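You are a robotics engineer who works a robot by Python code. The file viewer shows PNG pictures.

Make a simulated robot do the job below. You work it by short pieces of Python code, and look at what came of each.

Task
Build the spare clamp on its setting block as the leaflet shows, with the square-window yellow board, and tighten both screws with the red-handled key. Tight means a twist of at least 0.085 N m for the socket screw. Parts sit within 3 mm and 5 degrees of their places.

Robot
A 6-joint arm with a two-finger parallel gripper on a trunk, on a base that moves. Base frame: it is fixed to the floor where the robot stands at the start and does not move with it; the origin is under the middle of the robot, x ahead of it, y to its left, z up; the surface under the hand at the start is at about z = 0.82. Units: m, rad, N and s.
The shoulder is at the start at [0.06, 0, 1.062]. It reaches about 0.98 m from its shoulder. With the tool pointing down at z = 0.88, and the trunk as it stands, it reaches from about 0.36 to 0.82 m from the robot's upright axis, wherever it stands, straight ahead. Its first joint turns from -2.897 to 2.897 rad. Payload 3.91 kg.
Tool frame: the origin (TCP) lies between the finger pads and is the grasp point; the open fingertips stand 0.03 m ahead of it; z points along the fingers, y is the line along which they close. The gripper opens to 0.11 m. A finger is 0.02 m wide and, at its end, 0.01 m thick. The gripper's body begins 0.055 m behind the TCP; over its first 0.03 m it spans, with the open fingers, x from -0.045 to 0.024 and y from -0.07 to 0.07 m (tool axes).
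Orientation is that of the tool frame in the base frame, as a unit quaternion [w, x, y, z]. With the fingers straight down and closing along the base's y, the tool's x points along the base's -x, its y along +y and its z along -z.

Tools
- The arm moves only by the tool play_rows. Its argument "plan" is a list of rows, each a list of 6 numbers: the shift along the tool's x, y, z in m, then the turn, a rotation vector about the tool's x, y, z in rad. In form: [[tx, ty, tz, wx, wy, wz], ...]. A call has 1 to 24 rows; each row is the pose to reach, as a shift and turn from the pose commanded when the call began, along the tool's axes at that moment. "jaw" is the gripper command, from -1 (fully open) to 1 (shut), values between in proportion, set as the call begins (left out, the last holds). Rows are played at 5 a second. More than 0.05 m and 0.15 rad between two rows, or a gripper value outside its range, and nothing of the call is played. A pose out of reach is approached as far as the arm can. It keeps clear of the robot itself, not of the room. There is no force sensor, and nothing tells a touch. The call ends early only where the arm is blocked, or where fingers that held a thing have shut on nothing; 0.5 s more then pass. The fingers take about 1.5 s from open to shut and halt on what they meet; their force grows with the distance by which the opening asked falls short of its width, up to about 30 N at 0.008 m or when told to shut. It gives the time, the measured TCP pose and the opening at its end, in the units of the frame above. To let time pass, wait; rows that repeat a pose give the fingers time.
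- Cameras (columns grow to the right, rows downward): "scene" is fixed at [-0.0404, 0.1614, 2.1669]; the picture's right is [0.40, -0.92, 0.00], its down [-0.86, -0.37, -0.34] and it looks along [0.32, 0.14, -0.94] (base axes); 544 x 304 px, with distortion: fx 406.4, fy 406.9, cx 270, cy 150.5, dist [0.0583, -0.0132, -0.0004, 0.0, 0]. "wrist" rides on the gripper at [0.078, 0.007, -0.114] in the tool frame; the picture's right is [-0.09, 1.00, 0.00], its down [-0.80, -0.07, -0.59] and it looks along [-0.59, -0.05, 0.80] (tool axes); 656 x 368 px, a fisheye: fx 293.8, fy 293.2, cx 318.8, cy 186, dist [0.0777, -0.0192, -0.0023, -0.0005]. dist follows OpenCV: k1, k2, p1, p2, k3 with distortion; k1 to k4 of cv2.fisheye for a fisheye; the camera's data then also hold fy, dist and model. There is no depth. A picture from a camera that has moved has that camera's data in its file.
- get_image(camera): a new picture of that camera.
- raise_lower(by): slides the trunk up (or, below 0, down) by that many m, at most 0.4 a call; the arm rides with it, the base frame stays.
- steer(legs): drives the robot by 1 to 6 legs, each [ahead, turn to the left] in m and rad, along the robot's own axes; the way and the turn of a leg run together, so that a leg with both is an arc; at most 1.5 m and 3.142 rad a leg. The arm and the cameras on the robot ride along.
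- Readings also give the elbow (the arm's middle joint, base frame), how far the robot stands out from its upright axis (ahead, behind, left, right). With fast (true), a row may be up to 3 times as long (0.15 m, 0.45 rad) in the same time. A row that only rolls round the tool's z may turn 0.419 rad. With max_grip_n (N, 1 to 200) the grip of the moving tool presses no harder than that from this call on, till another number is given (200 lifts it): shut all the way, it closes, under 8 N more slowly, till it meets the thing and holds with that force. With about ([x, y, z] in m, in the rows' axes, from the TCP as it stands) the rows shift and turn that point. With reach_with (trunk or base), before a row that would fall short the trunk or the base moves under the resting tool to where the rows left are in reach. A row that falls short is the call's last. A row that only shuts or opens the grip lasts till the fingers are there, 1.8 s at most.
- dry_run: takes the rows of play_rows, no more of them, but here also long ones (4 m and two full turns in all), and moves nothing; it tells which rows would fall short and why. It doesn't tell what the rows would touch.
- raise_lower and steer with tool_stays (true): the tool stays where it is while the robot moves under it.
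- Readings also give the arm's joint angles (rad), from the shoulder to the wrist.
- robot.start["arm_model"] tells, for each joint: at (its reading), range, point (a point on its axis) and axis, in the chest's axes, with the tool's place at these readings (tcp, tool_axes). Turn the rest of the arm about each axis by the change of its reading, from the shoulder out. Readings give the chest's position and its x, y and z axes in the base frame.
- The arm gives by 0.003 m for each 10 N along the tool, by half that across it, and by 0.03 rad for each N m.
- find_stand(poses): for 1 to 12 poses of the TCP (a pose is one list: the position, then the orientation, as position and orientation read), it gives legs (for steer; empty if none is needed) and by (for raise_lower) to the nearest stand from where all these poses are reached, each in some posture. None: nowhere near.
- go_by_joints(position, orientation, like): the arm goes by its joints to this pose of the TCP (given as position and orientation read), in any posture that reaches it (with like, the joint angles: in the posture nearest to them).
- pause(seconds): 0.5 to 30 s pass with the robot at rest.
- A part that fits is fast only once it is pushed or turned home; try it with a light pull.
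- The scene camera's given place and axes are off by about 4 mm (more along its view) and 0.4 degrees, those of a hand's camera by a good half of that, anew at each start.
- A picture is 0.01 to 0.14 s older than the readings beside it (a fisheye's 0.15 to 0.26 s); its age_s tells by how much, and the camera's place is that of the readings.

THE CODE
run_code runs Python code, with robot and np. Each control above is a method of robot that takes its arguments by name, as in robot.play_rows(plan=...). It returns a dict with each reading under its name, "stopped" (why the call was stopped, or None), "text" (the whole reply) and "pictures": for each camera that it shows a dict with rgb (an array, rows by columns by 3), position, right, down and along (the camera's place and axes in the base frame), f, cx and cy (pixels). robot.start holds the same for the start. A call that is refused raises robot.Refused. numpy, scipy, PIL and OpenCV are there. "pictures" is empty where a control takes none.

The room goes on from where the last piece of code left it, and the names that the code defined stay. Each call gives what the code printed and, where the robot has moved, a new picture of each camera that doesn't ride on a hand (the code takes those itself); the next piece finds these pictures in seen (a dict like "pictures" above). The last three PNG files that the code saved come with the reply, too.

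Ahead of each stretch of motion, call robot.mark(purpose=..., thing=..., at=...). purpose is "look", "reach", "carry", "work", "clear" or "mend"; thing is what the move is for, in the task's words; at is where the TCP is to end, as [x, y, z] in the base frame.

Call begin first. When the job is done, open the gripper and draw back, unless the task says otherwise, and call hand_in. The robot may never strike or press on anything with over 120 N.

Request:
begin()

```text
The code runs in /workdir/runs/start0.
clock: 0.0
position: [0.2167, 0.3708, 1.1755]
orientation: [0.0, 0.0, 1.0, -0.001]
gripper_width: 0.1103
joint angles: [-1.169, 0.003, 0.0, 1.89, 0.0, 1.248, 1.169]
elbow: [0.0767, 0.038, 1.4616]
trunk travel left (down, up): [-0.487, 0.123]
robot x, y, heading: [0.0017, -0.0027, -0.002]
stands out: [0.268, 0.26, 0.44, 0.263]
chest position: [-0.0001, -0.0006, 1.0622]
chest axes: [[1.0, 0.0, 0.0], [0.0, 1.0, -0.0001], [0.0, 0.0001, 1.0]]
at 0 s; pictures: scene
```

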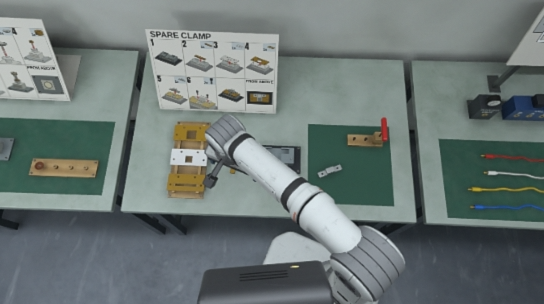

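```python
from PIL import Image
import cv2
print(robot.start.keys())
print(robot.start['arm_model'])
for k,v in robot.start['pictures'].items():
    print(k,{a:b for a,b in v.items() if a!='rgb'})
s=robot.get_image(camera='scene')
w=robot.get_image(camera='wrist')
print(w['text'])
print({a:b for a,b in w['pictures']['wrist'].items() if a!='rgb'})
def save(rgb,name,sc=2,box=None):
    im=Image.fromarray(np.asarray(rgb).astype(np.uint8))
    if box: im=im.crop(box)
    im=im.resize((int(im.width*sc),int(im.height*sc)),Image.BICUBIC); im.save(name)
save(s['pictures']['scene']['rgb'],'s.png',3)
save(s['pictures']['scene']['rgb'],'s2.png',7,(130,20,300,130))
save(w['pictures']['wrist']['rgb'],'w.png',2)
```

```text
dict_keys(['stopped', 'text', 'clock', 'position', 'orientation', 'gripper_width', 'joint angles', 'elbow', 'trunk travel left (down, up)', 'robot x, y, heading', 'stands out', 'chest position', 'chest axes', 'pictures', 'arm_model'])
{'at': [-1.1685, 0.00401, 0.0, 1.88932, 0.0, 1.24808, 1.16867], 'range': [[-2.86234, 2.86234], [-1.46608, 2.05949], [0.0, 0.0], [0.03491, 2.56563], [-2.86234, 2.86234], [-2.00713, 2.00713], [-3.00197, 3.00197]], 'point': [[0.06, -0.0001, -0.1598], [0.06, -0.0001, 0.0002], [0.0602, 0.0004, 0.1202], [0.0754, 0.0362, 0.4], [0.1241, 0.1505, 0.3983], [0.2175, 0.3701, 0.3186], [0.2175, 0.3701, 0.2486]], 'axis': [[0.0, 0.0001, -1.0], [-0.9202, 0.3915, 0.0], [0.0, 0.0, 0.0], [-0.9202, 0.3915, 0.0], [0.3713, 0.8727, -0.317], [-0.9202, 0.3915, 0.0], [0.0001, 0.0001, -1.0]], 'slides': [False, False, False, False, False, False, False], 'tcp': [0.2175, 0.3701, 0.1136], 'tool_axes': [[-1.0, 0.0, -0.0001], [0.0, 1.0, 0.0001], [0.0001, 0.0001, -1.0]]}
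scene {'position': array([-0.0404,  0.1614,  2.1669]), 'right': array([ 0.3992, -0.9168,  0.    ]), 'down': array([-0.8609, -0.3749, -0.3441]), 'along': array([ 0.3155,  0.1374, -0.9389]), 'f': 406.4, 'cx': 270.0, 'cy': 150.5, 'fy': 406.9, 'dist': array([ 0.0583, -0.0132, -0.0004,  0.    ,  0.    ]), 'model': 'radial', 'age_s': 0.045}
wrist {'position': array([0.1385, 0.3779, 1.2886]), 'right': array([0.089 , 0.996 , 0.0017]), 'down': array([ 0.8005, -0.0725,  0.5948]), 'along': array([ 0.5926, -0.0516, -0.8039]), 'f': 293.8, 'cx': 318.8, 'cy': 186.0, 'fy': 293.2, 'dist': array([ 0.0777, -0.0192, -0.0023, -0.0005]), 'model': 'fisheye', 'age_s': 0.233}
taken
{'position': array([0.1385, 0.3779, 1.2886]), 'right': array([0.089 , 0.996 , 0.0017]), 'down': array([ 0.8005, -0.0725,  0.5948]), 'along': array([ 0.5926, -0.0516, -0.8039]), 'f': 293.8, 'cx': 318.8, 'cy': 186.0, 'fy': 293.2, 'dist': array([ 0.0777, -0.0192, -0.0023, -0.0005]), 'model': 'fisheye', 'age_s': 0.233}
at 0 s; pictures: s.png, s2.png, w.png
```

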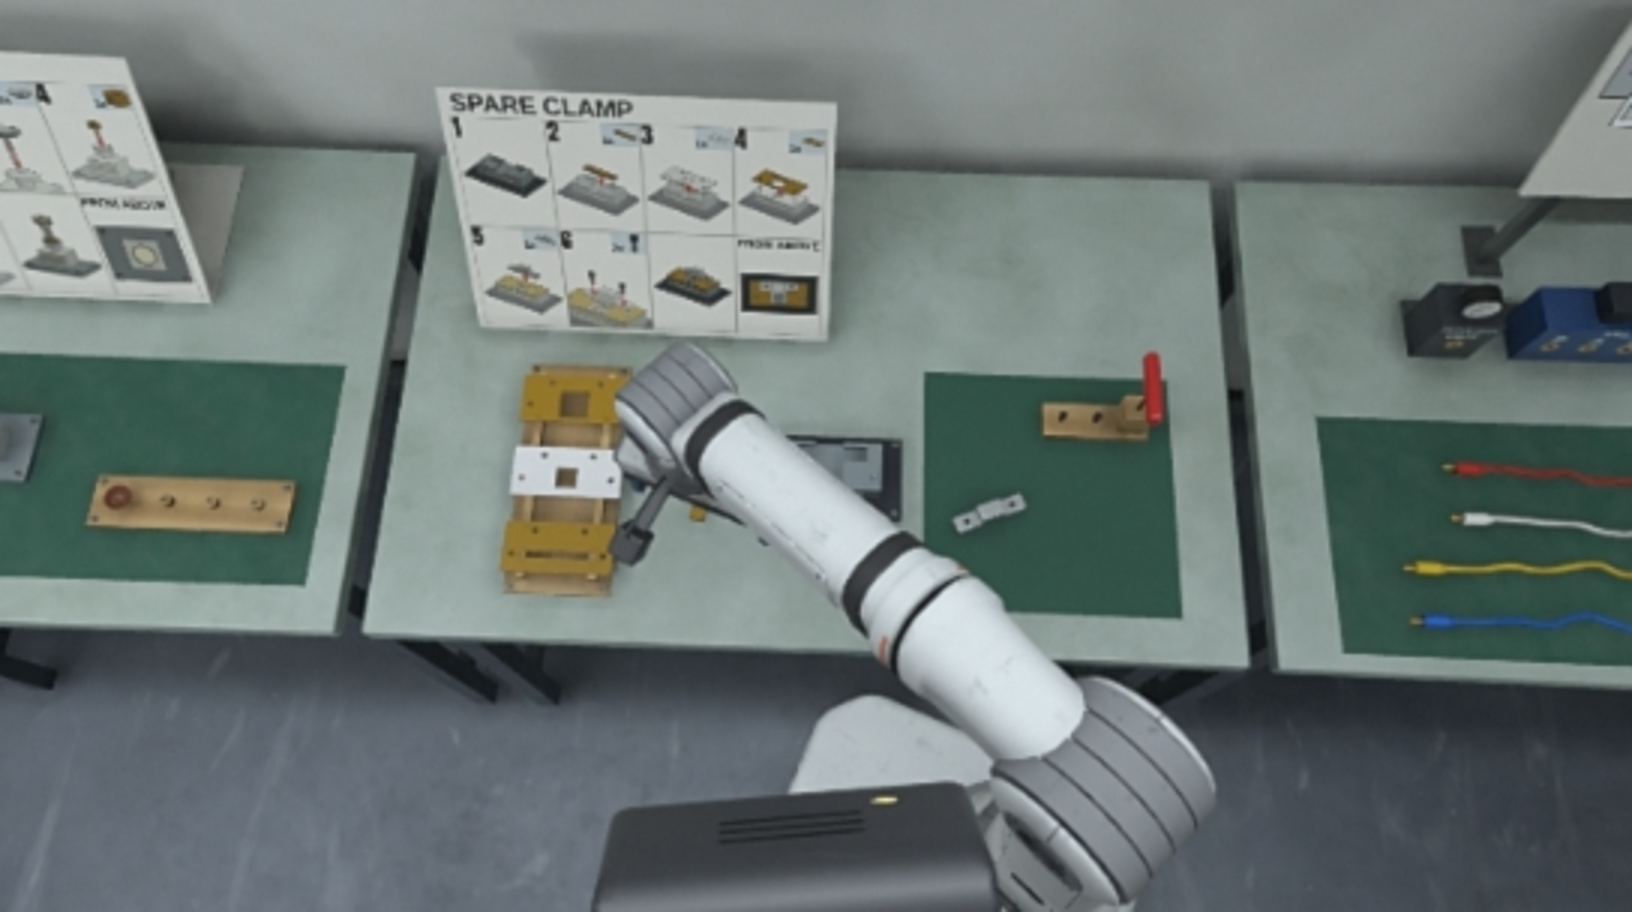

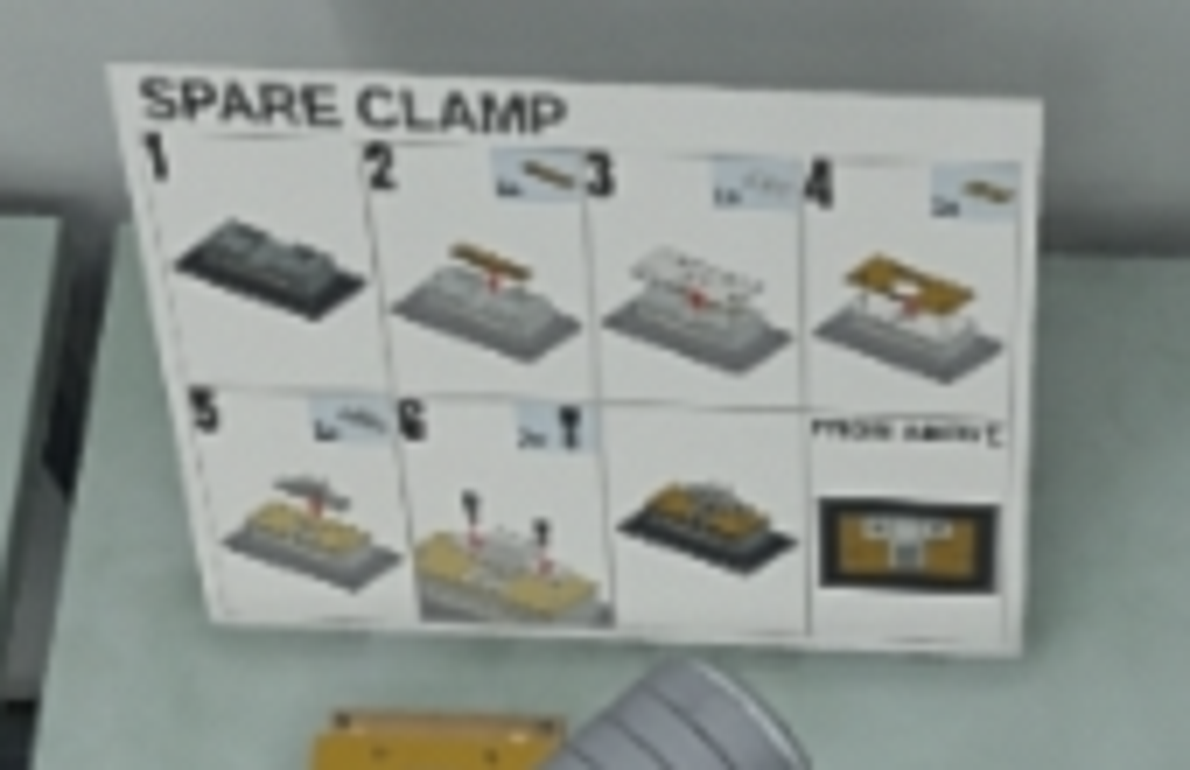

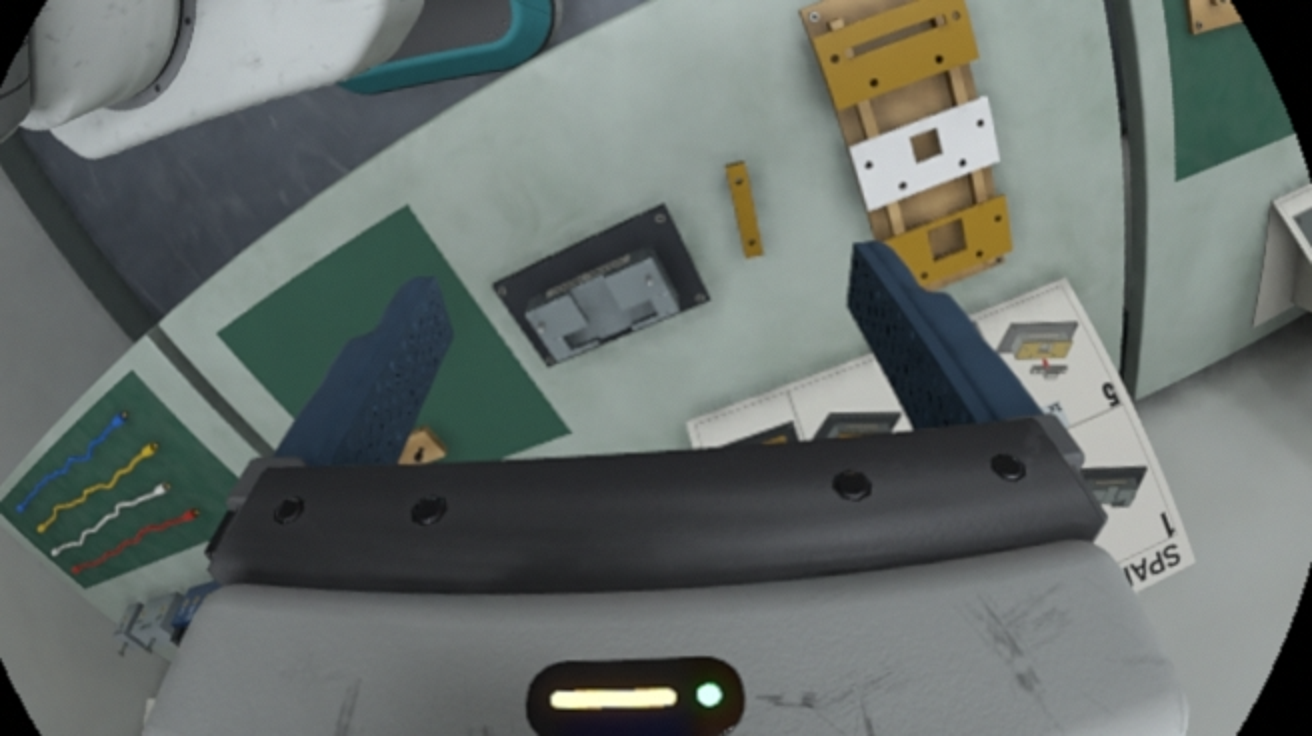

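```python
from scipy.spatial.transform import Rotation as Rot
def camR(p): 
    R=np.array([p['right'],p['down'],p['along']],float).T
    U,_,Vt=np.linalg.svd(R); return U@Vt
def proj(p,X):
    X=np.asarray(X,float); sh=X.shape[:-1]
    c=(X.reshape(-1,3)-p['position'])@camR(p)
    d=p['dist']
    if p['model']=='fisheye':
        r=np.hypot(c[:,0],c[:,1]); th=np.arctan2(r,c[:,2])
        td=th*(1+d[0]*th**2+d[1]*th**4+d[2]*th**6+d[3]*th**8)
        td=np.where(th>1.45,10,td)
        s=td/np.maximum(r,1e-12); x=c[:,0]*s; y=c[:,1]*s
    else:
        a=c[:,0]/c[:,2]; b=c[:,1]/c[:,2]; r2=a*a+b*b
        k=1+d[0]*r2+d[1]*r2**2+d[4]*r2**3
        x=a*k+2*d[2]*a*b+d[3]*(r2+2*a*a); y=b*k+d[2]*(r2+2*b*b)+2*d[3]*a*b
    return np.stack([p['f']*x+p['cx'],p['fy']*y+p['cy']],-1).reshape(sh+(2,))
def ray(p,uv):
    uv=np.asarray(uv,float).reshape(-1,2)
    x=(uv[:,0]-p['cx'])/p['f']; y=(uv[:,1]-p['cy'])/p['fy']; d=p['dist']
    if p['model']=='fisheye':
        td=np.hypot(x,y); th=td.copy()
        for i in range(30):
            f=th*(1+d[0]*th**2+d[1]*th**4+d[2]*th**6+d[3]*th**8)-td
            g=1+3*d[0]*th**2+5*d[1]*th**4+7*d[2]*th**6+9*d[3]*th**8
            th-=f/g
        s=np.sin(th)/np.maximum(td,1e-12)
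        c=np.stack([x*s,y*s,np.cos(th)],-1)
    else:
        K=np.array([[p['f'],0,p['cx']],[0,p['fy'],p['cy']],[0,0,1]])
        u=cv2.undistortPoints(uv.reshape(-1,1,2),K,np.array(d)).reshape(-1,2)
        c=np.c_[u,np.ones(len(u))]; c/=np.linalg.norm(c,axis=1)[:,None]
    return c@camR(p).T
def onz(p,uv,z):
    r=ray(p,uv); t=(z-p['position'][2])/r[:,2]
    return np.squeeze(p['position']+r*t[:,None])
def tri(obs):
    A=np.zeros((3,3));b=np.zeros(3)
    for p,uv in obs:
        r=ray(p,uv)[0]; M=np.eye(3)-np.outer(r,r); A+=M; b+=M@p['position']
    X=np.linalg.solve(A,b)
    return X,[np.round(proj(p,X)-uv,2) for p,uv in obs]
np.set_printoptions(precision=4,suppress=True,linewidth=150)
S0=s['pictures']['scene'];W0=w['pictures']['wrist']
# table front edge
a=onz(S0,[[365/3,634/3],[1248/3,667/3],[1210/3,181/3],[442/3,156/3]],0.82);print(a)
print(np.degrees(np.arctan2(*(a[0]-a[1])[1::-1])))
save(W0['rgb'],'w1.png',8,(235,70,395,195))
save(W0['rgb'],'w2.png',7,(385,0,535,155))
save(S0['rgb'],'s2.png',6,(160,110,400,210))
```

```text
[[ 0.0185  0.7241  0.82  ]
 [ 0.3734 -0.182   0.82  ]
 [ 0.9492  0.039   0.82  ]
 [ 0.5928  0.9506  0.82  ]]
111.38427606290264
at 0 s; pictures: w1.png, w2.png, s2.png
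```

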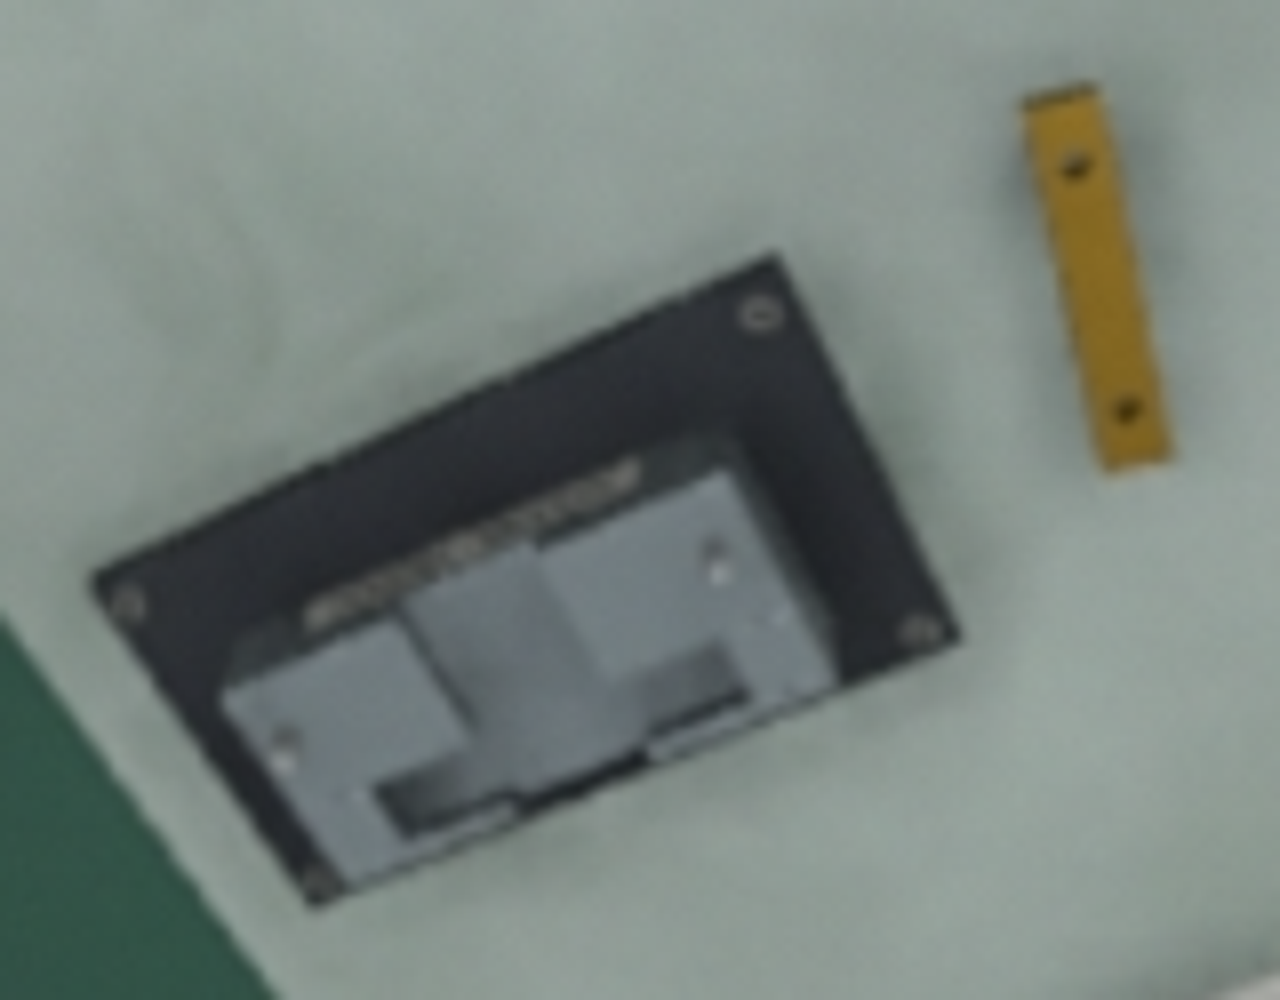

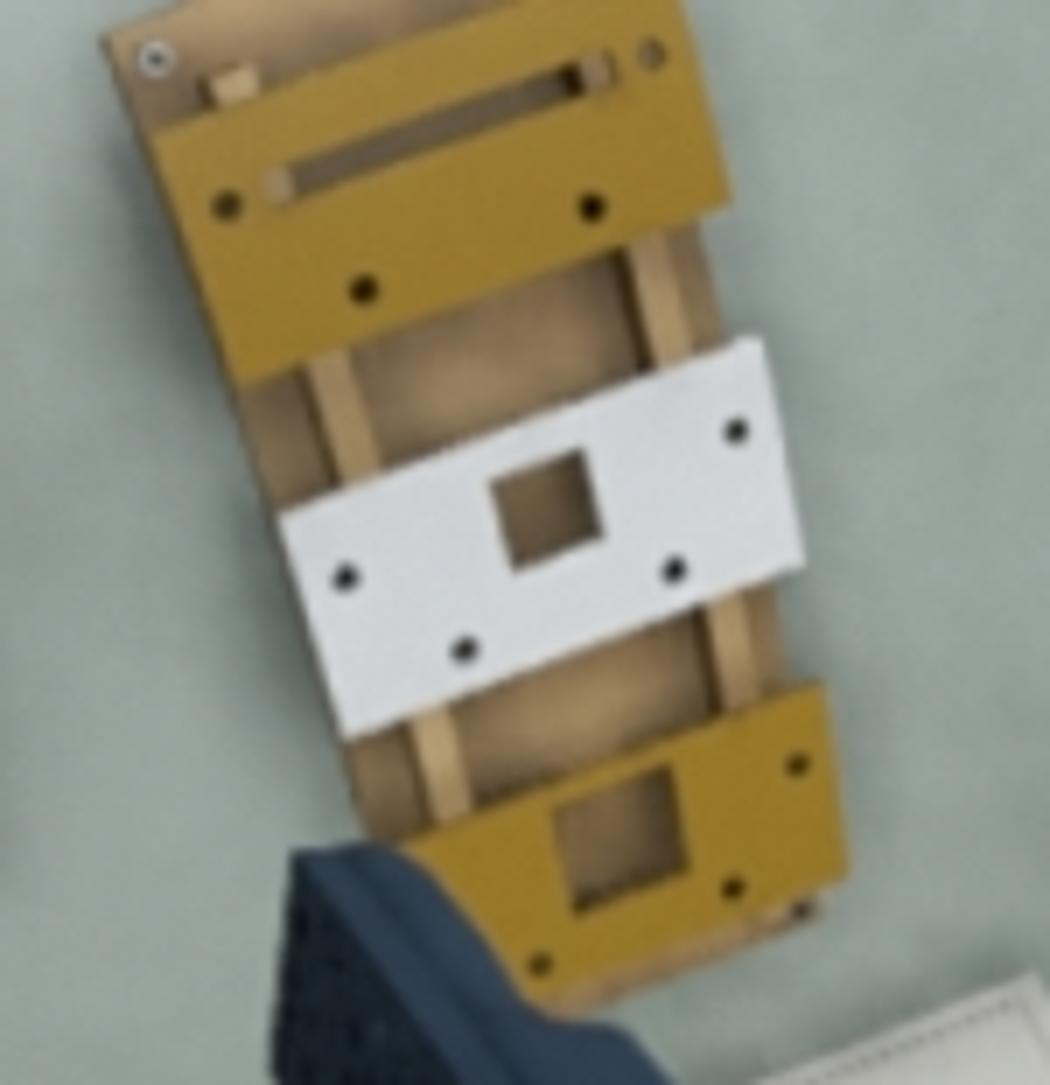

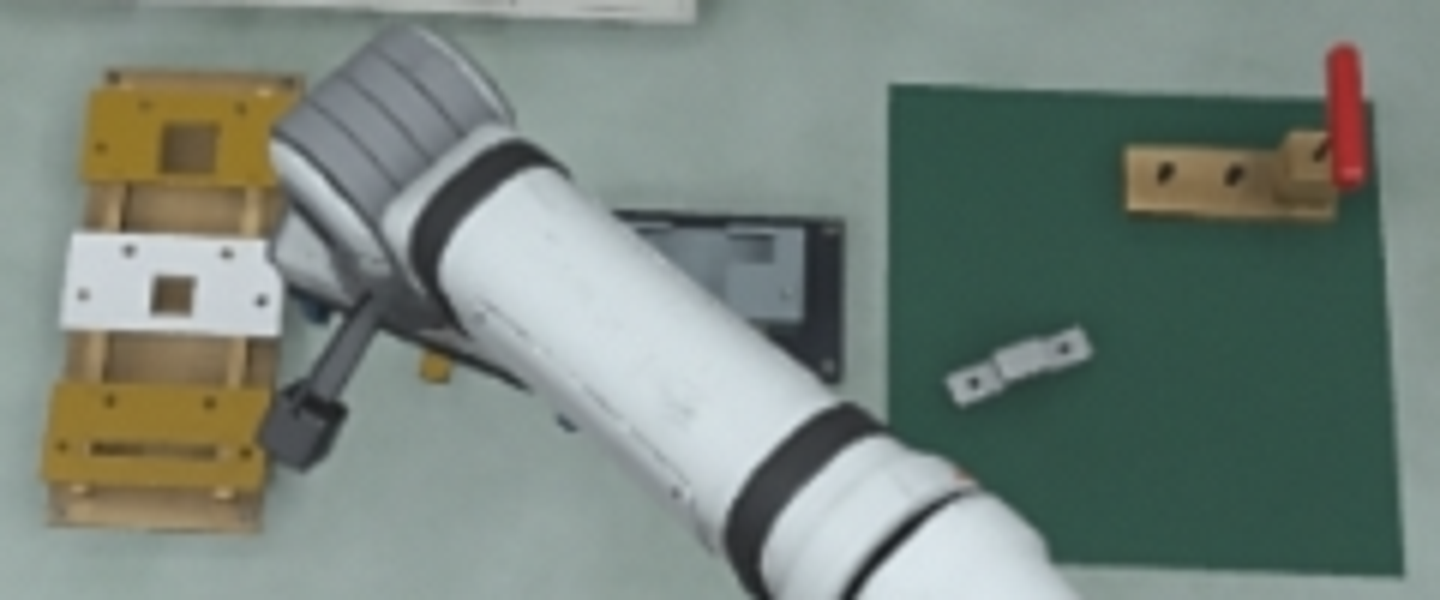

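```python
from PIL import ImageDraw
TH=np.radians(21.4)
RT=Rot.from_euler('z',TH).as_matrix()   # table->base
def T2B(X): return np.asarray(X,float)@RT.T
def B2T(X): return np.asarray(X,float)@RT
def grab(cam,n=6):
    ps=[robot.get_image(camera=cam)['pictures'][cam] for i in range(n)]
    p=dict(ps[-1]); p['rgb']=np.mean([q['rgb'].astype(np.float32) for q in ps],0); 
    p['sd']=np.std([q['rgb'].astype(np.float32) for q in ps],0).mean()
    return p
def top(p,z,u0,u1,v0,v1,res,name=None,grid=0.01,gain=1.0,marks=()):
    # picture: up=+u, left=+v
    us=np.arange(u1,u0,-res); vs=np.arange(v1,v0,-res)
    U,V=np.meshgrid(us,vs,indexing='ij')
    uv=proj(p,T2B(np.stack([U,V,np.full_like(U,z)],-1))).astype(np.float32)
    im=cv2.remap(np.asarray(p['rgb'],np.float32),uv[...,0],uv[...,1],cv2.INTER_CUBIC)
    if name is None: return im
    I=Image.fromarray(np.clip(im*gain,0,255).astype(np.uint8)); d=ImageDraw.Draw(I,'RGBA')
    if grid:
        for u in np.arange(np.ceil(u0/grid)*grid,u1,grid):
            y=(u1-u)/res; d.line([(0,y),(I.width,y)],fill=(0,255,255,60)); d.text((2,y-11),'%.3f'%u,fill=(255,0,0,255))
        for v in np.arange(np.ceil(v0/grid)*grid,v1,grid):
            x=(v1-v)/res; d.line([(x,0),(x,I.height)],fill=(0,255,255,60)); d.text((x+2,2),'%.3f'%v,fill=(255,0,0,255))
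    for m in marks:
        x=(v1-m[1])/res;y=(u1-m[0])/res; d.line([(x-6,y),(x+6,y)],fill=(255,0,255,255));d.line([(x,y-6),(x,y+6)],fill=(255,0,255,255))
    I.save(name); return I
S0=grab('scene',10);W0=grab('wrist',10);print(S0['sd'],W0['sd'])
print(B2T(robot.start['position']),B2T(W0['position']),B2T(S0['position']))
top(S0,0.82,0.27,0.70,-0.25,0.6,0.0006,'ts.png',0.05)
top(W0,0.82,0.27,0.70,-0.25,0.6,0.0006,'tw.png',0.05)
# leaflet rectified
src=np.float32([[107/7+130,65/7+20],[1043/7+130,100/7+20],[1022/7+130,656/7+20],[212/7+130,622/7+20]])-0.5
H=cv2.getPerspectiveTransform(src,np.float32([[0,0],[1500,0],[1500,1000],[0,1000]]))
im=S0['rgb']; sh=np.clip(im+0.8*(im-cv2.GaussianBlur(im,(0,0),0.8)),0,255)
Image.fromarray(np.clip(cv2.warpPerspective(sh,H,(1500,1000),flags=cv2.INTER_LANCZOS4),0,255).astype(np.uint8)).save('leaf.png')
print(robot.get_image(camera='scene')['text'])
```

```text
0.7070119 3.424988
[0.3371 0.2662 1.1755] [0.2668 0.3013 1.2886] [0.0213 0.165  2.1669]
taken
at 0 s; pictures: ts.png, tw.png, leaf.png
```

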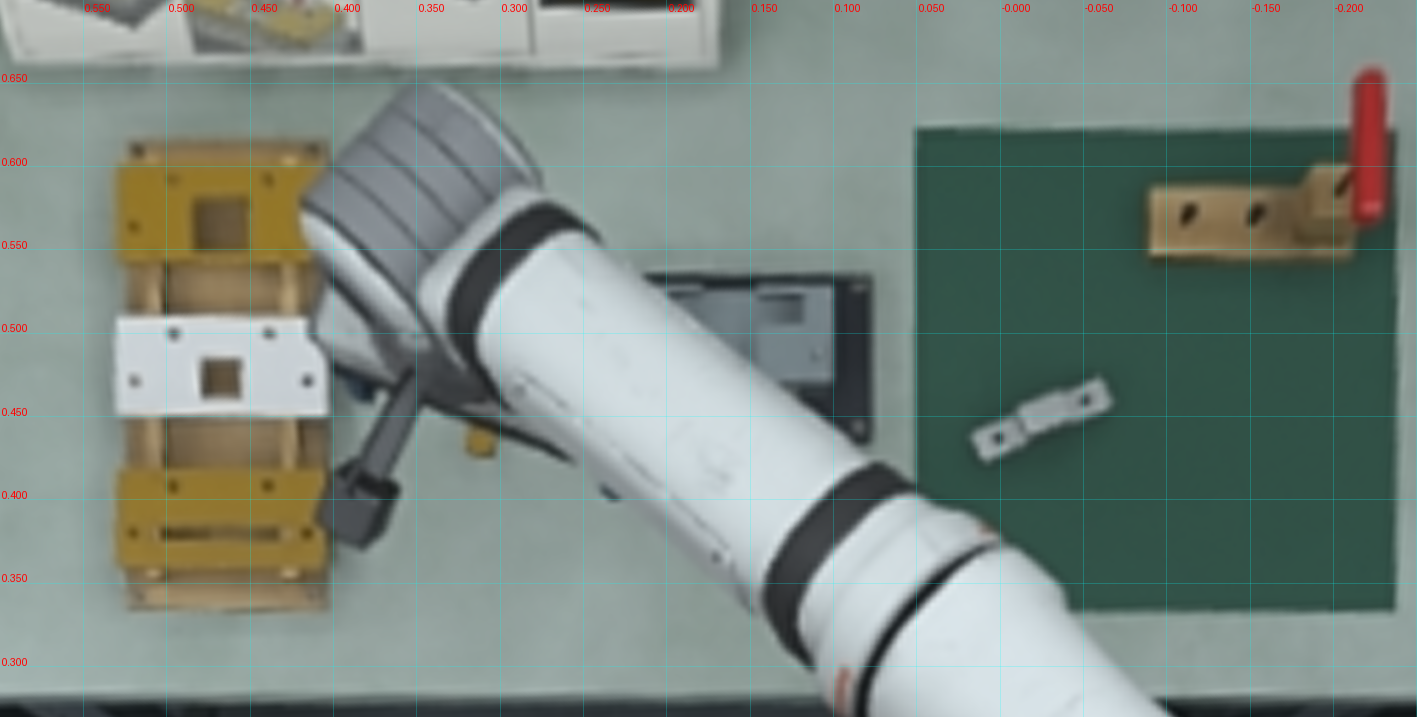

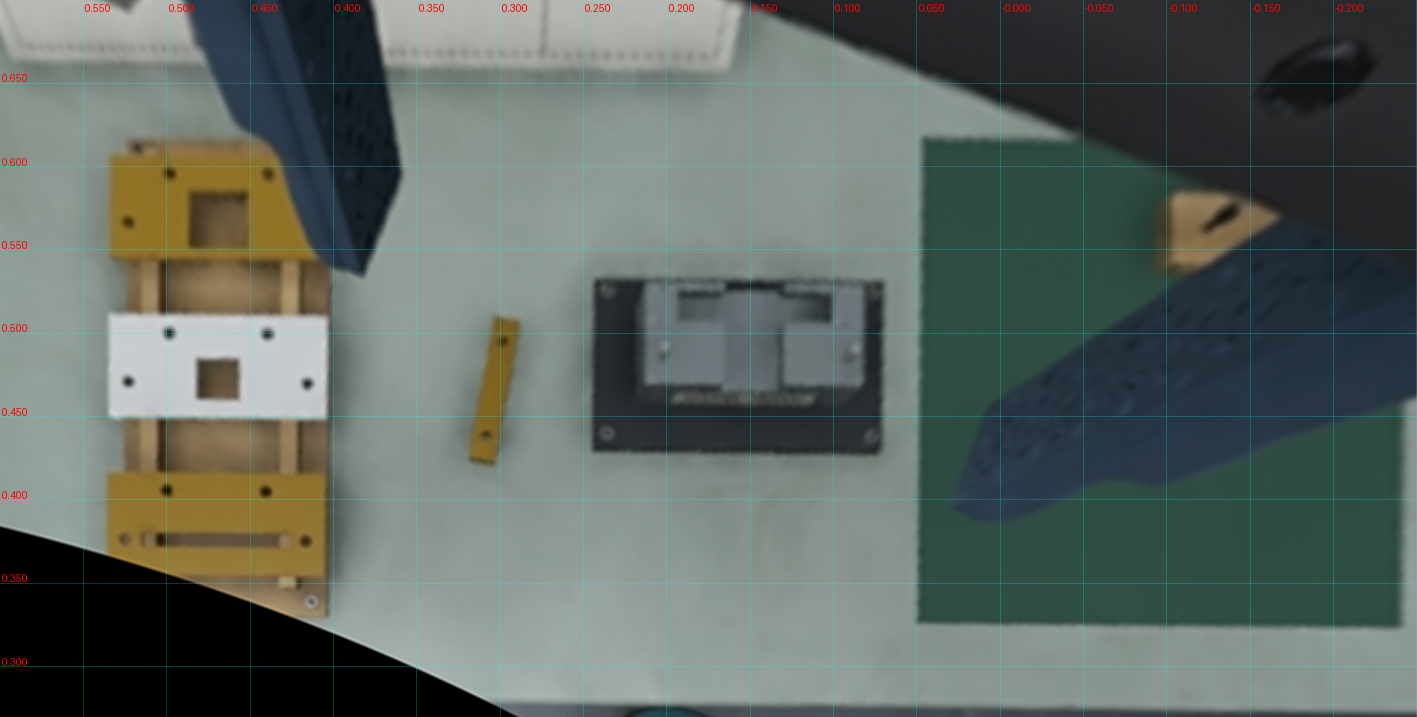

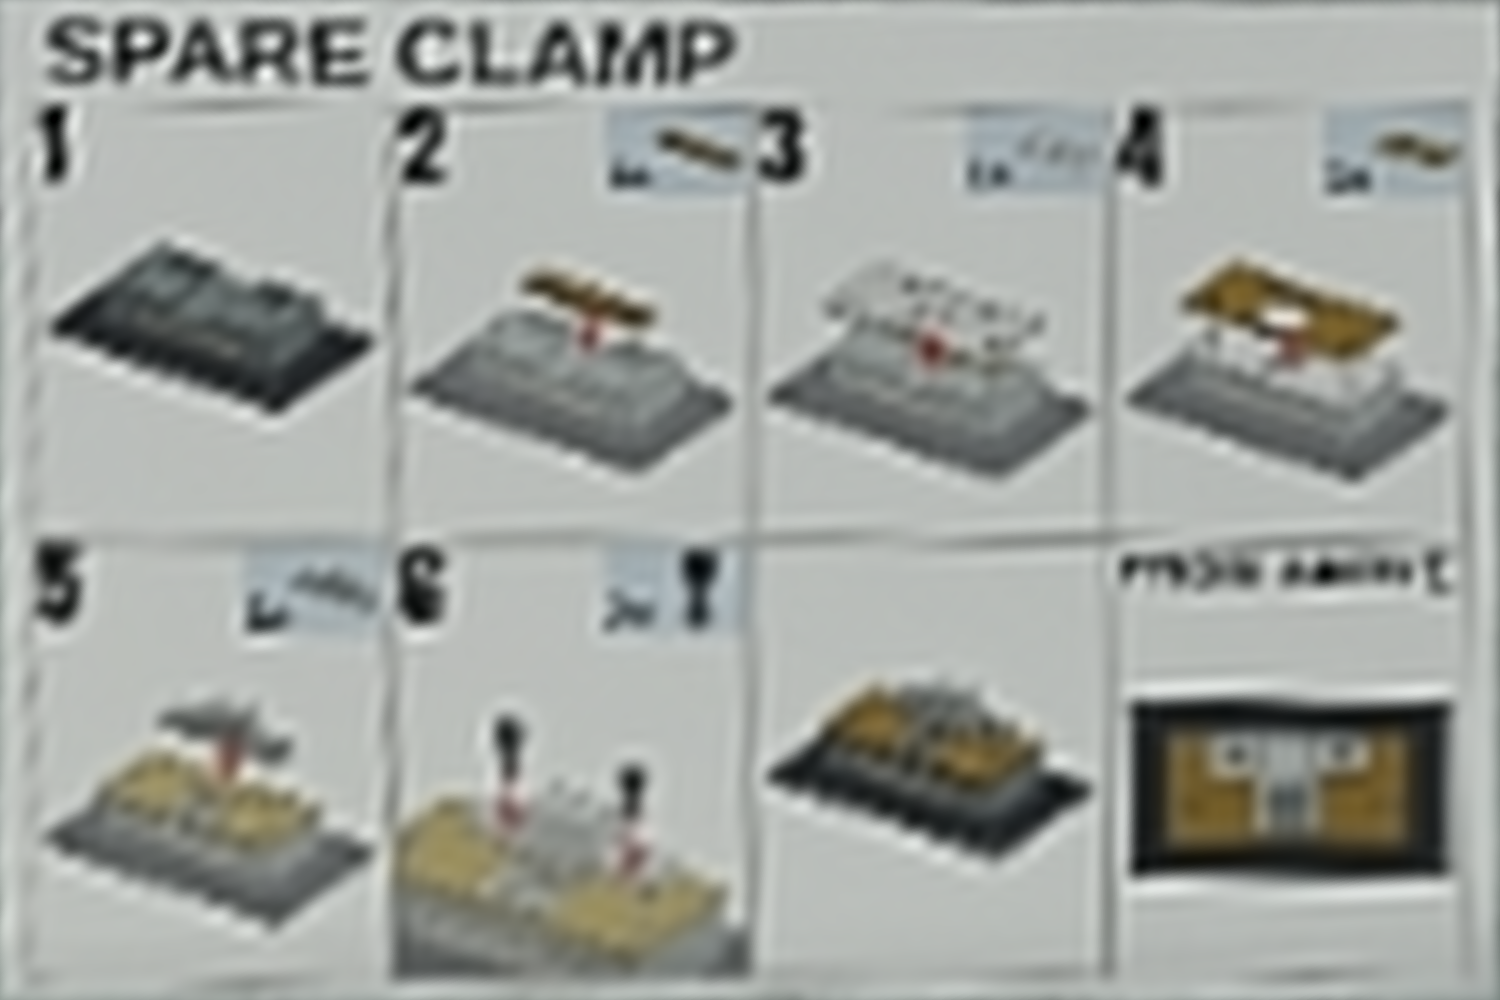

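```python
print(repr(robot.start['position']),[float(x) for x in robot.start['orientation']],robot.start['gripper_width'])
print(w.keys())
def q2R(q): return Rot.from_quat([q[1],q[2],q[3],q[0]]).as_matrix()
R0=q2R(robot.start['orientation']);P0=np.array(robot.start['position'])
print((W0['position']-P0)@R0, R0.T@camR(W0))
I=Image.fromarray(np.clip(W0['rgb']*1.3,0,255).astype(np.uint8)).resize((656*2,368*2),Image.BICUBIC);d=ImageDraw.Draw(I)
for sy in(-1,1):
  for x in(-0.01,0.01):
    for z in (0.03,0.0,-0.03):
      for y in (0.055,0.065):
        uv=(proj(W0,P0+R0@np.array([x,sy*y,z]))+0.5)*2; d.ellipse([uv[0]-2,uv[1]-2,uv[0]+2,uv[1]+2],fill=(255,0,0) if y<0.06 else (255,255,0))
I.save('w.png')
I.crop((250,240,490,480)).resize((960,960),Image.BICUBIC).save('f1.png')
I.crop((820,210,1060,450)).resize((960,960),Image.BICUBIC).save('f2.png')
```

```text
[0.2167, 0.3708, 1.1755] [0.0, 0.0, 1.0, -0.001] 0.1103
dict_keys(['stopped', 'text', 'taken', 'pictures'])
[ 0.0782  0.0069 -0.1131] [[-0.089  -0.8006 -0.5926]
 [ 0.996  -0.0737 -0.05  ]
 [-0.0037 -0.5947  0.804 ]]
at 0 s; pictures: w.png, f1.png, f2.png
```

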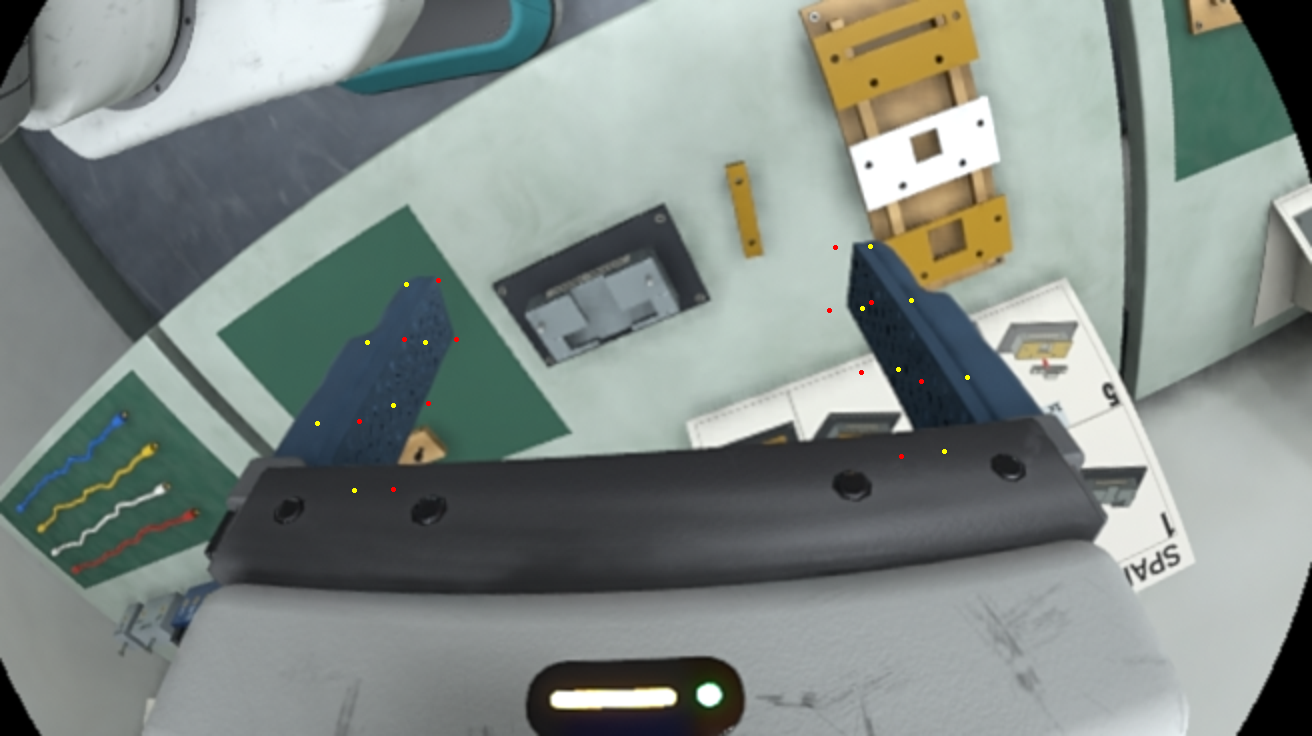

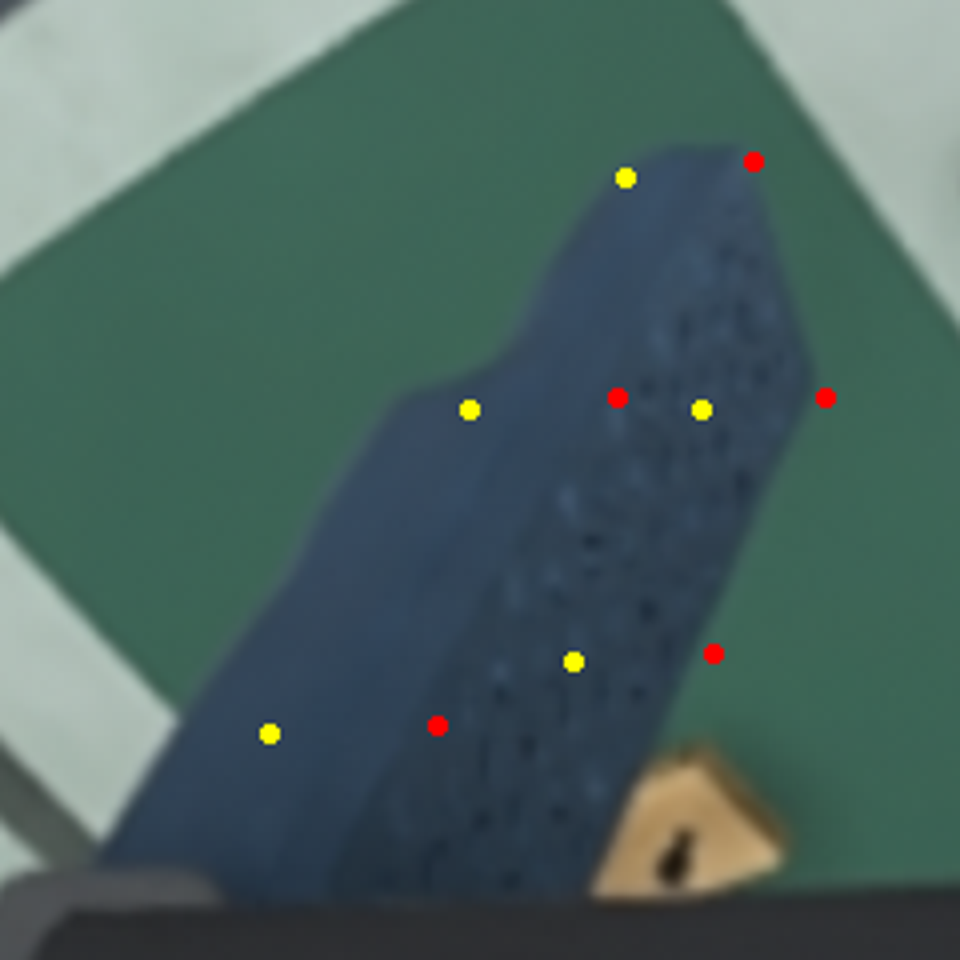

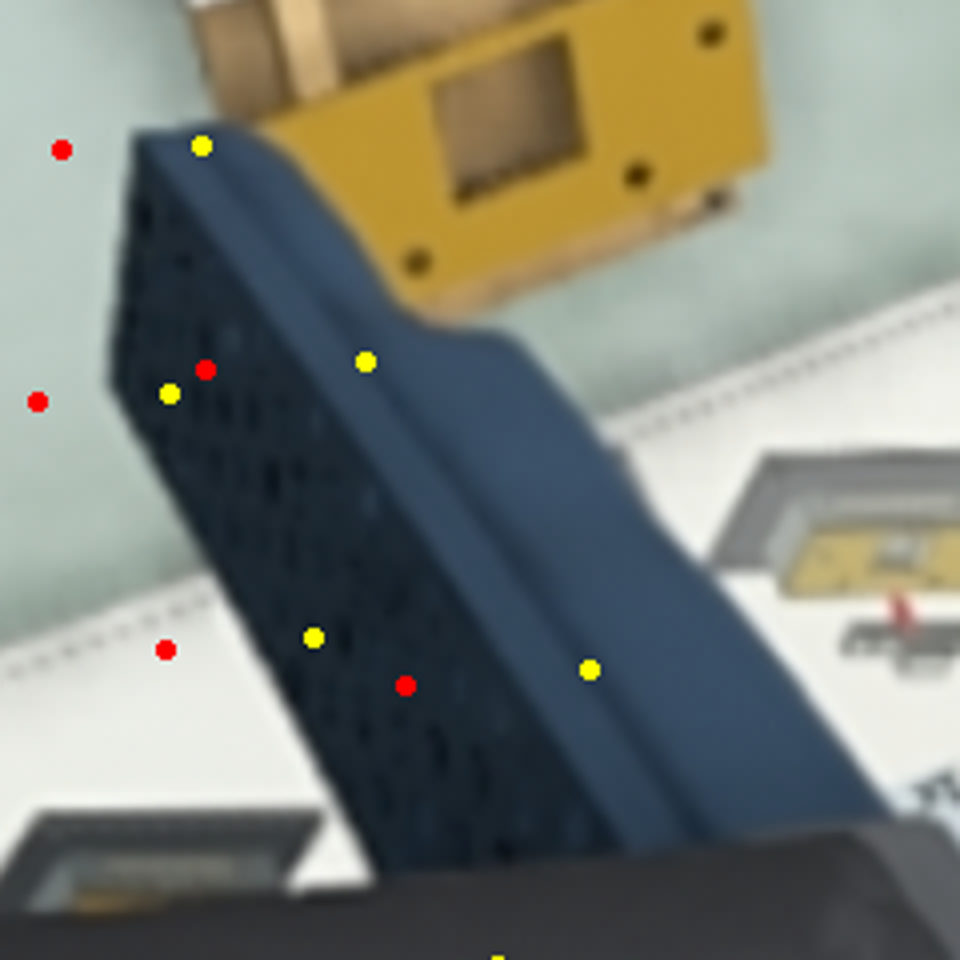

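```python
from scipy.spatial.transform import Slerp
RDOWN=np.diag([-1.,1,-1])
def Rpsi(psi): # psi in degrees, table frame
    return Rot.from_euler('z',TH+np.radians(psi)).as_matrix()@RDOWN
def psi_of(R):
    a=RT.T@(-R[:,0]); return np.degrees(np.arctan2(a[1],a[0]))
CMD={'p':P0.copy(),'R':RDOWN.copy()}
LAST=dict(robot.start); LOG=[]
def jaw_of(wd): return float(np.clip(1-wd/0.055,-1,1))
def status(r=None):
    r=r or LAST
    R=q2R(r['orientation']); p=np.array(r['position'])
    print('t',r['clock'],'stop',r['stopped'],'pT',B2T(p),'psi %.2f'%psi_of(R),'zax',B2T(R[:,2])[:2],'w',r['gripper_width'],'err_mm',np.round(B2T(p-CMD['p'])*1000,1),'rerr',np.round(B2T(Rot.from_matrix(R@CMD['R'].T).as_rotvec()),4),'q',r['joint angles'])
def rows_of(poses):
    return [list(map(float,np.r_[CMD['R'].T@(p-CMD['p']),Rot.from_matrix(CMD['R'].T@R).as_rotvec()])) for p,R in poses]
def play(poses,**kw):
    global LAST
    r=robot.play_rows(plan=rows_of(poses),**kw)
    CMD['p'],CMD['R']=poses[-1][0].copy(),poses[-1][1].copy()
    LAST=r; LOG.append((dict(CMD),{k:v for k,v in r.items() if k!='pictures'})); status(r)
    if r['stopped']: print(r['text'])
    return r
def path(wps,step=0.035,rstep=0.12,blend=0.03,nmin=2,ease=True):
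    """wps: list of (u,v,z,psi) in table frame; starts from commanded pose; rounded corners, eased"""
    p0=B2T(CMD['p']); s0=psi_of(CMD['R']); s0=s0+360*np.round((CMD.get('psi',s0)-s0)/360)
    W=np.array([list(p0)+[s0]]+[list(x) for x in wps],float)
    pts=[W[0]]
    for i in range(1,len(W)-1):
        a,b,c=W[i-1],W[i],W[i+1]
        la=np.linalg.norm((b-a)[:3]);lc=np.linalg.norm((c-b)[:3])
        fa=min(0.5,blend/max(la,1e-6));fc=min(0.5,blend/max(lc,1e-6))
        A=b+(a-b)*fa;C=b+(c-b)*fc
        for t in np.linspace(0,1,15): pts.append((1-t)**2*A+2*t*(1-t)*b+t*t*C)
    pts.append(W[-1]); pts=np.array(pts)
    d=np.diff(pts,axis=0); L=np.r_[0,np.cumsum(np.maximum(np.linalg.norm(d[:,:3],axis=1)/step,np.abs(np.radians(d[:,3]))/rstep)+1e-9)]
    n=max(nmin,int(np.ceil(L[-1]+(2 if ease else 0))))
    v=np.ones(n)
    if ease and n>=4: v[0]=v[-1]=0.3; v[1]=v[-2]=0.7
    elif ease and n==3: v[0]=v[-1]=0.5
    s=np.cumsum(v)/v.sum()*L[-1]
    Q=np.stack([np.interp(s,L,pts[:,k]) for k in range(4)],-1)
    return [(T2B(q[:3]),Rpsi(q[3])) for q in Q]
def go(wps,width=None,jaw=None,grip=None,**kw):
    ps=path(wps,**kw); assert len(ps)<=24,len(ps)
    k={}
    if width is not None:k['jaw']=jaw_of(width)
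    if jaw is not None:k['jaw']=jaw
    if grip is not None:k['max_grip_n']=grip
    r=play(ps,**k); CMD['psi']=wps[-1][3]; return r
def mark(purpose,thing,atT): robot.mark(purpose=purpose,thing=thing,at=[float(x) for x in T2B(atT[:3])])
V={}
def snap(name,n=8):
    p=grab('wrist',n); p['tp']=np.array(LAST['position']);p['tR']=q2R(LAST['orientation']);p['w']=LAST['gripper_width'];p['cmd']=dict(CMD)
    V[name]=p; return p
def show(p,name='w.png',sc=2,box=None,gain=1.2):
    save(np.clip(p['rgb']*gain,0,255),name,sc,box)
W0['tp']=P0;W0['tR']=R0;W0['w']=0.1103;W0['cmd']=dict(CMD);V['w0']=W0
mark('reach','nut bar of the spare clamp',[0.465,0.304,0.852])
r=go([(0.460,0.303,0.985,-10.1)],width=0.06)
print(r['text'],r['pictures'].keys())
p=snap('w1');show(p)
print((p['position']-p['tp'])@p['tR'], p['tR'].T@camR(p))
top(p,0.82,0.33,0.65,0.05,0.56,0.00035,'tw.png',0.05)
```

```text
t 2.4 stop None pT [0.4608 0.3007 0.9858] psi -10.15 zax [-0.0025 -0.0014] w 0.0606 err_mm [ 0.8 -2.3  0.8] rerr [-0.0014  0.0025 -0.0009] q [-1.047, 0.463, 0.0, 1.813, 0.0, 0.867, 0.848]
clock: 2.4
position: [0.3193, 0.4481, 0.9858]
orientation: [-0.001, -0.098, 0.995, -0.001]
gripper_width: 0.0606
joint angles: [-1.047, 0.463, 0.0, 1.813, 0.0, 0.867, 0.848]
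elbow: [0.1677, 0.183, 1.4038]
joints allow a turn about the tool's z of: [2.094, -3.84]
trunk travel left (down, up): [-0.487, 0.123]
robot x, y, heading: [0.0017, -0.0027, -0.002]
stands out: [0.375, 0.26, 0.508, 0.263]
chest position: [-0.0002, -0.0007, 1.0622]
chest axes: [[1.0, 0.0, 0.0001], [0.0, 1.0, 0.0001], [-0.0001, -0.0001, 1.0]] dict_keys([])
[ 0.0774  0.0083 -0.1146] [[-0.0868 -0.8007 -0.5927]
 [ 0.9962 -0.0699 -0.0515]
 [-0.0002 -0.5949  0.8038]]
at 2 s; pictures: scene, w.png, tw.png
```

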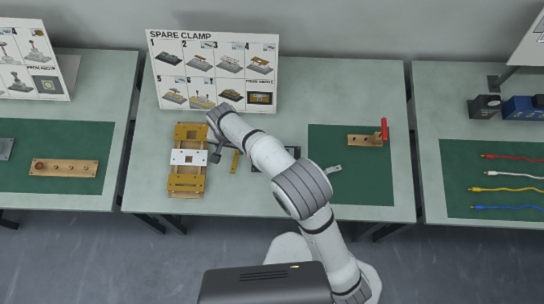

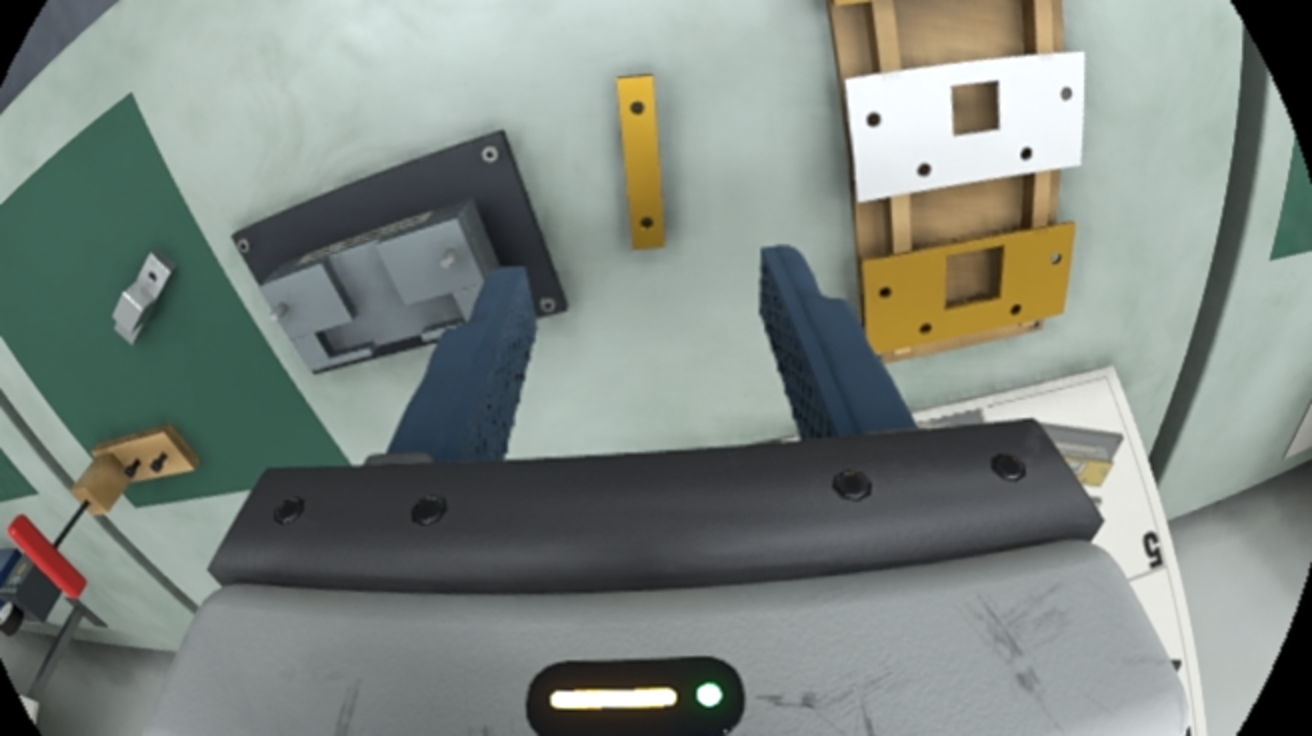

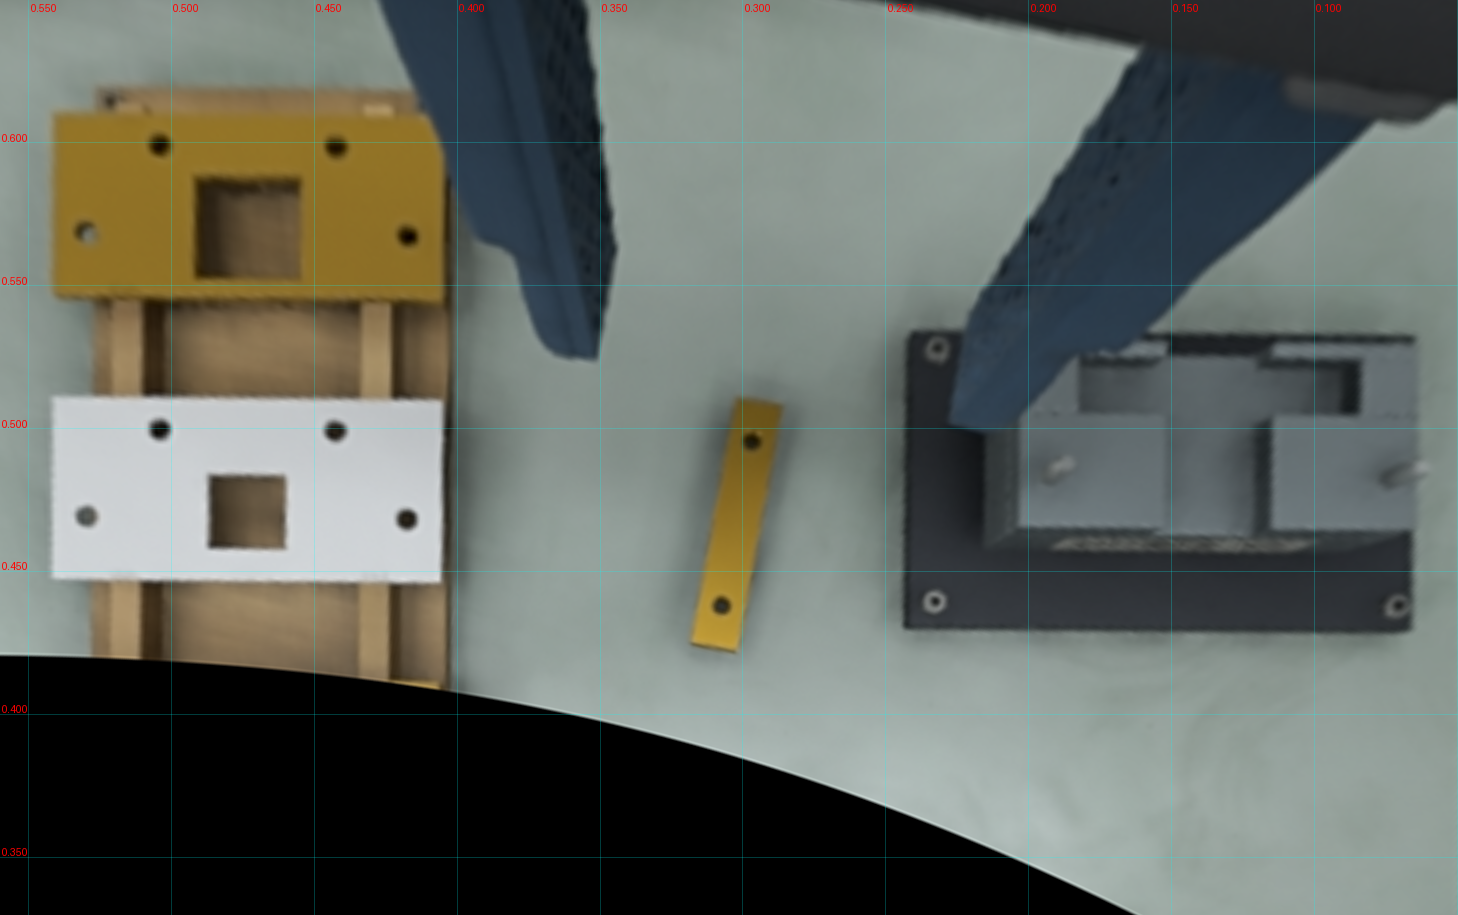

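```python
r=go([(0.465,0.3035,0.905,-10.1)],width=0.036)
p=snap('w2');show(p)
for k,p in V.items():
    print(k,(p['position']-p['tp'])@p['tR'], (p['position']-p['cmd']['p'])@p['cmd']['R'], Rot.from_matrix(p['tR'].T@camR(p)).as_rotvec(),Rot.from_matrix(p['cmd']['R'].T@camR(p)).as_rotvec())
top(p,0.82,0.33,0.65,0.05,0.56,0.00035,'tw.png',0.05)
```

```text
t 3.7 stop None pT [0.4681 0.3016 0.9042] psi -10.15 zax [-0.0044 -0.0008] w 0.0363 err_mm [ 3.1 -1.9 -0.8] rerr [-0.0008  0.0044 -0.0009] q [-1.04, 0.604, 0.0, 1.845, 0.0, 0.698, 0.843]
w0 [ 0.0782  0.0069 -0.1131] [ 0.0782  0.0071 -0.1131] [-0.4848 -0.5241  1.599 ] [-0.4833 -0.5257  1.5983]
w1 [ 0.0774  0.0083 -0.1146] [ 0.0759  0.0065 -0.1156] [-0.4826 -0.5262  1.5958] [-0.4793 -0.5262  1.5964]
w2 [ 0.0792  0.0079 -0.1123] [ 0.0753  0.0068 -0.1118] [-0.4815 -0.5293  1.597 ] [-0.4767 -0.5276  1.598 ]
at 4 s; pictures: scene, w.png, tw.png
```

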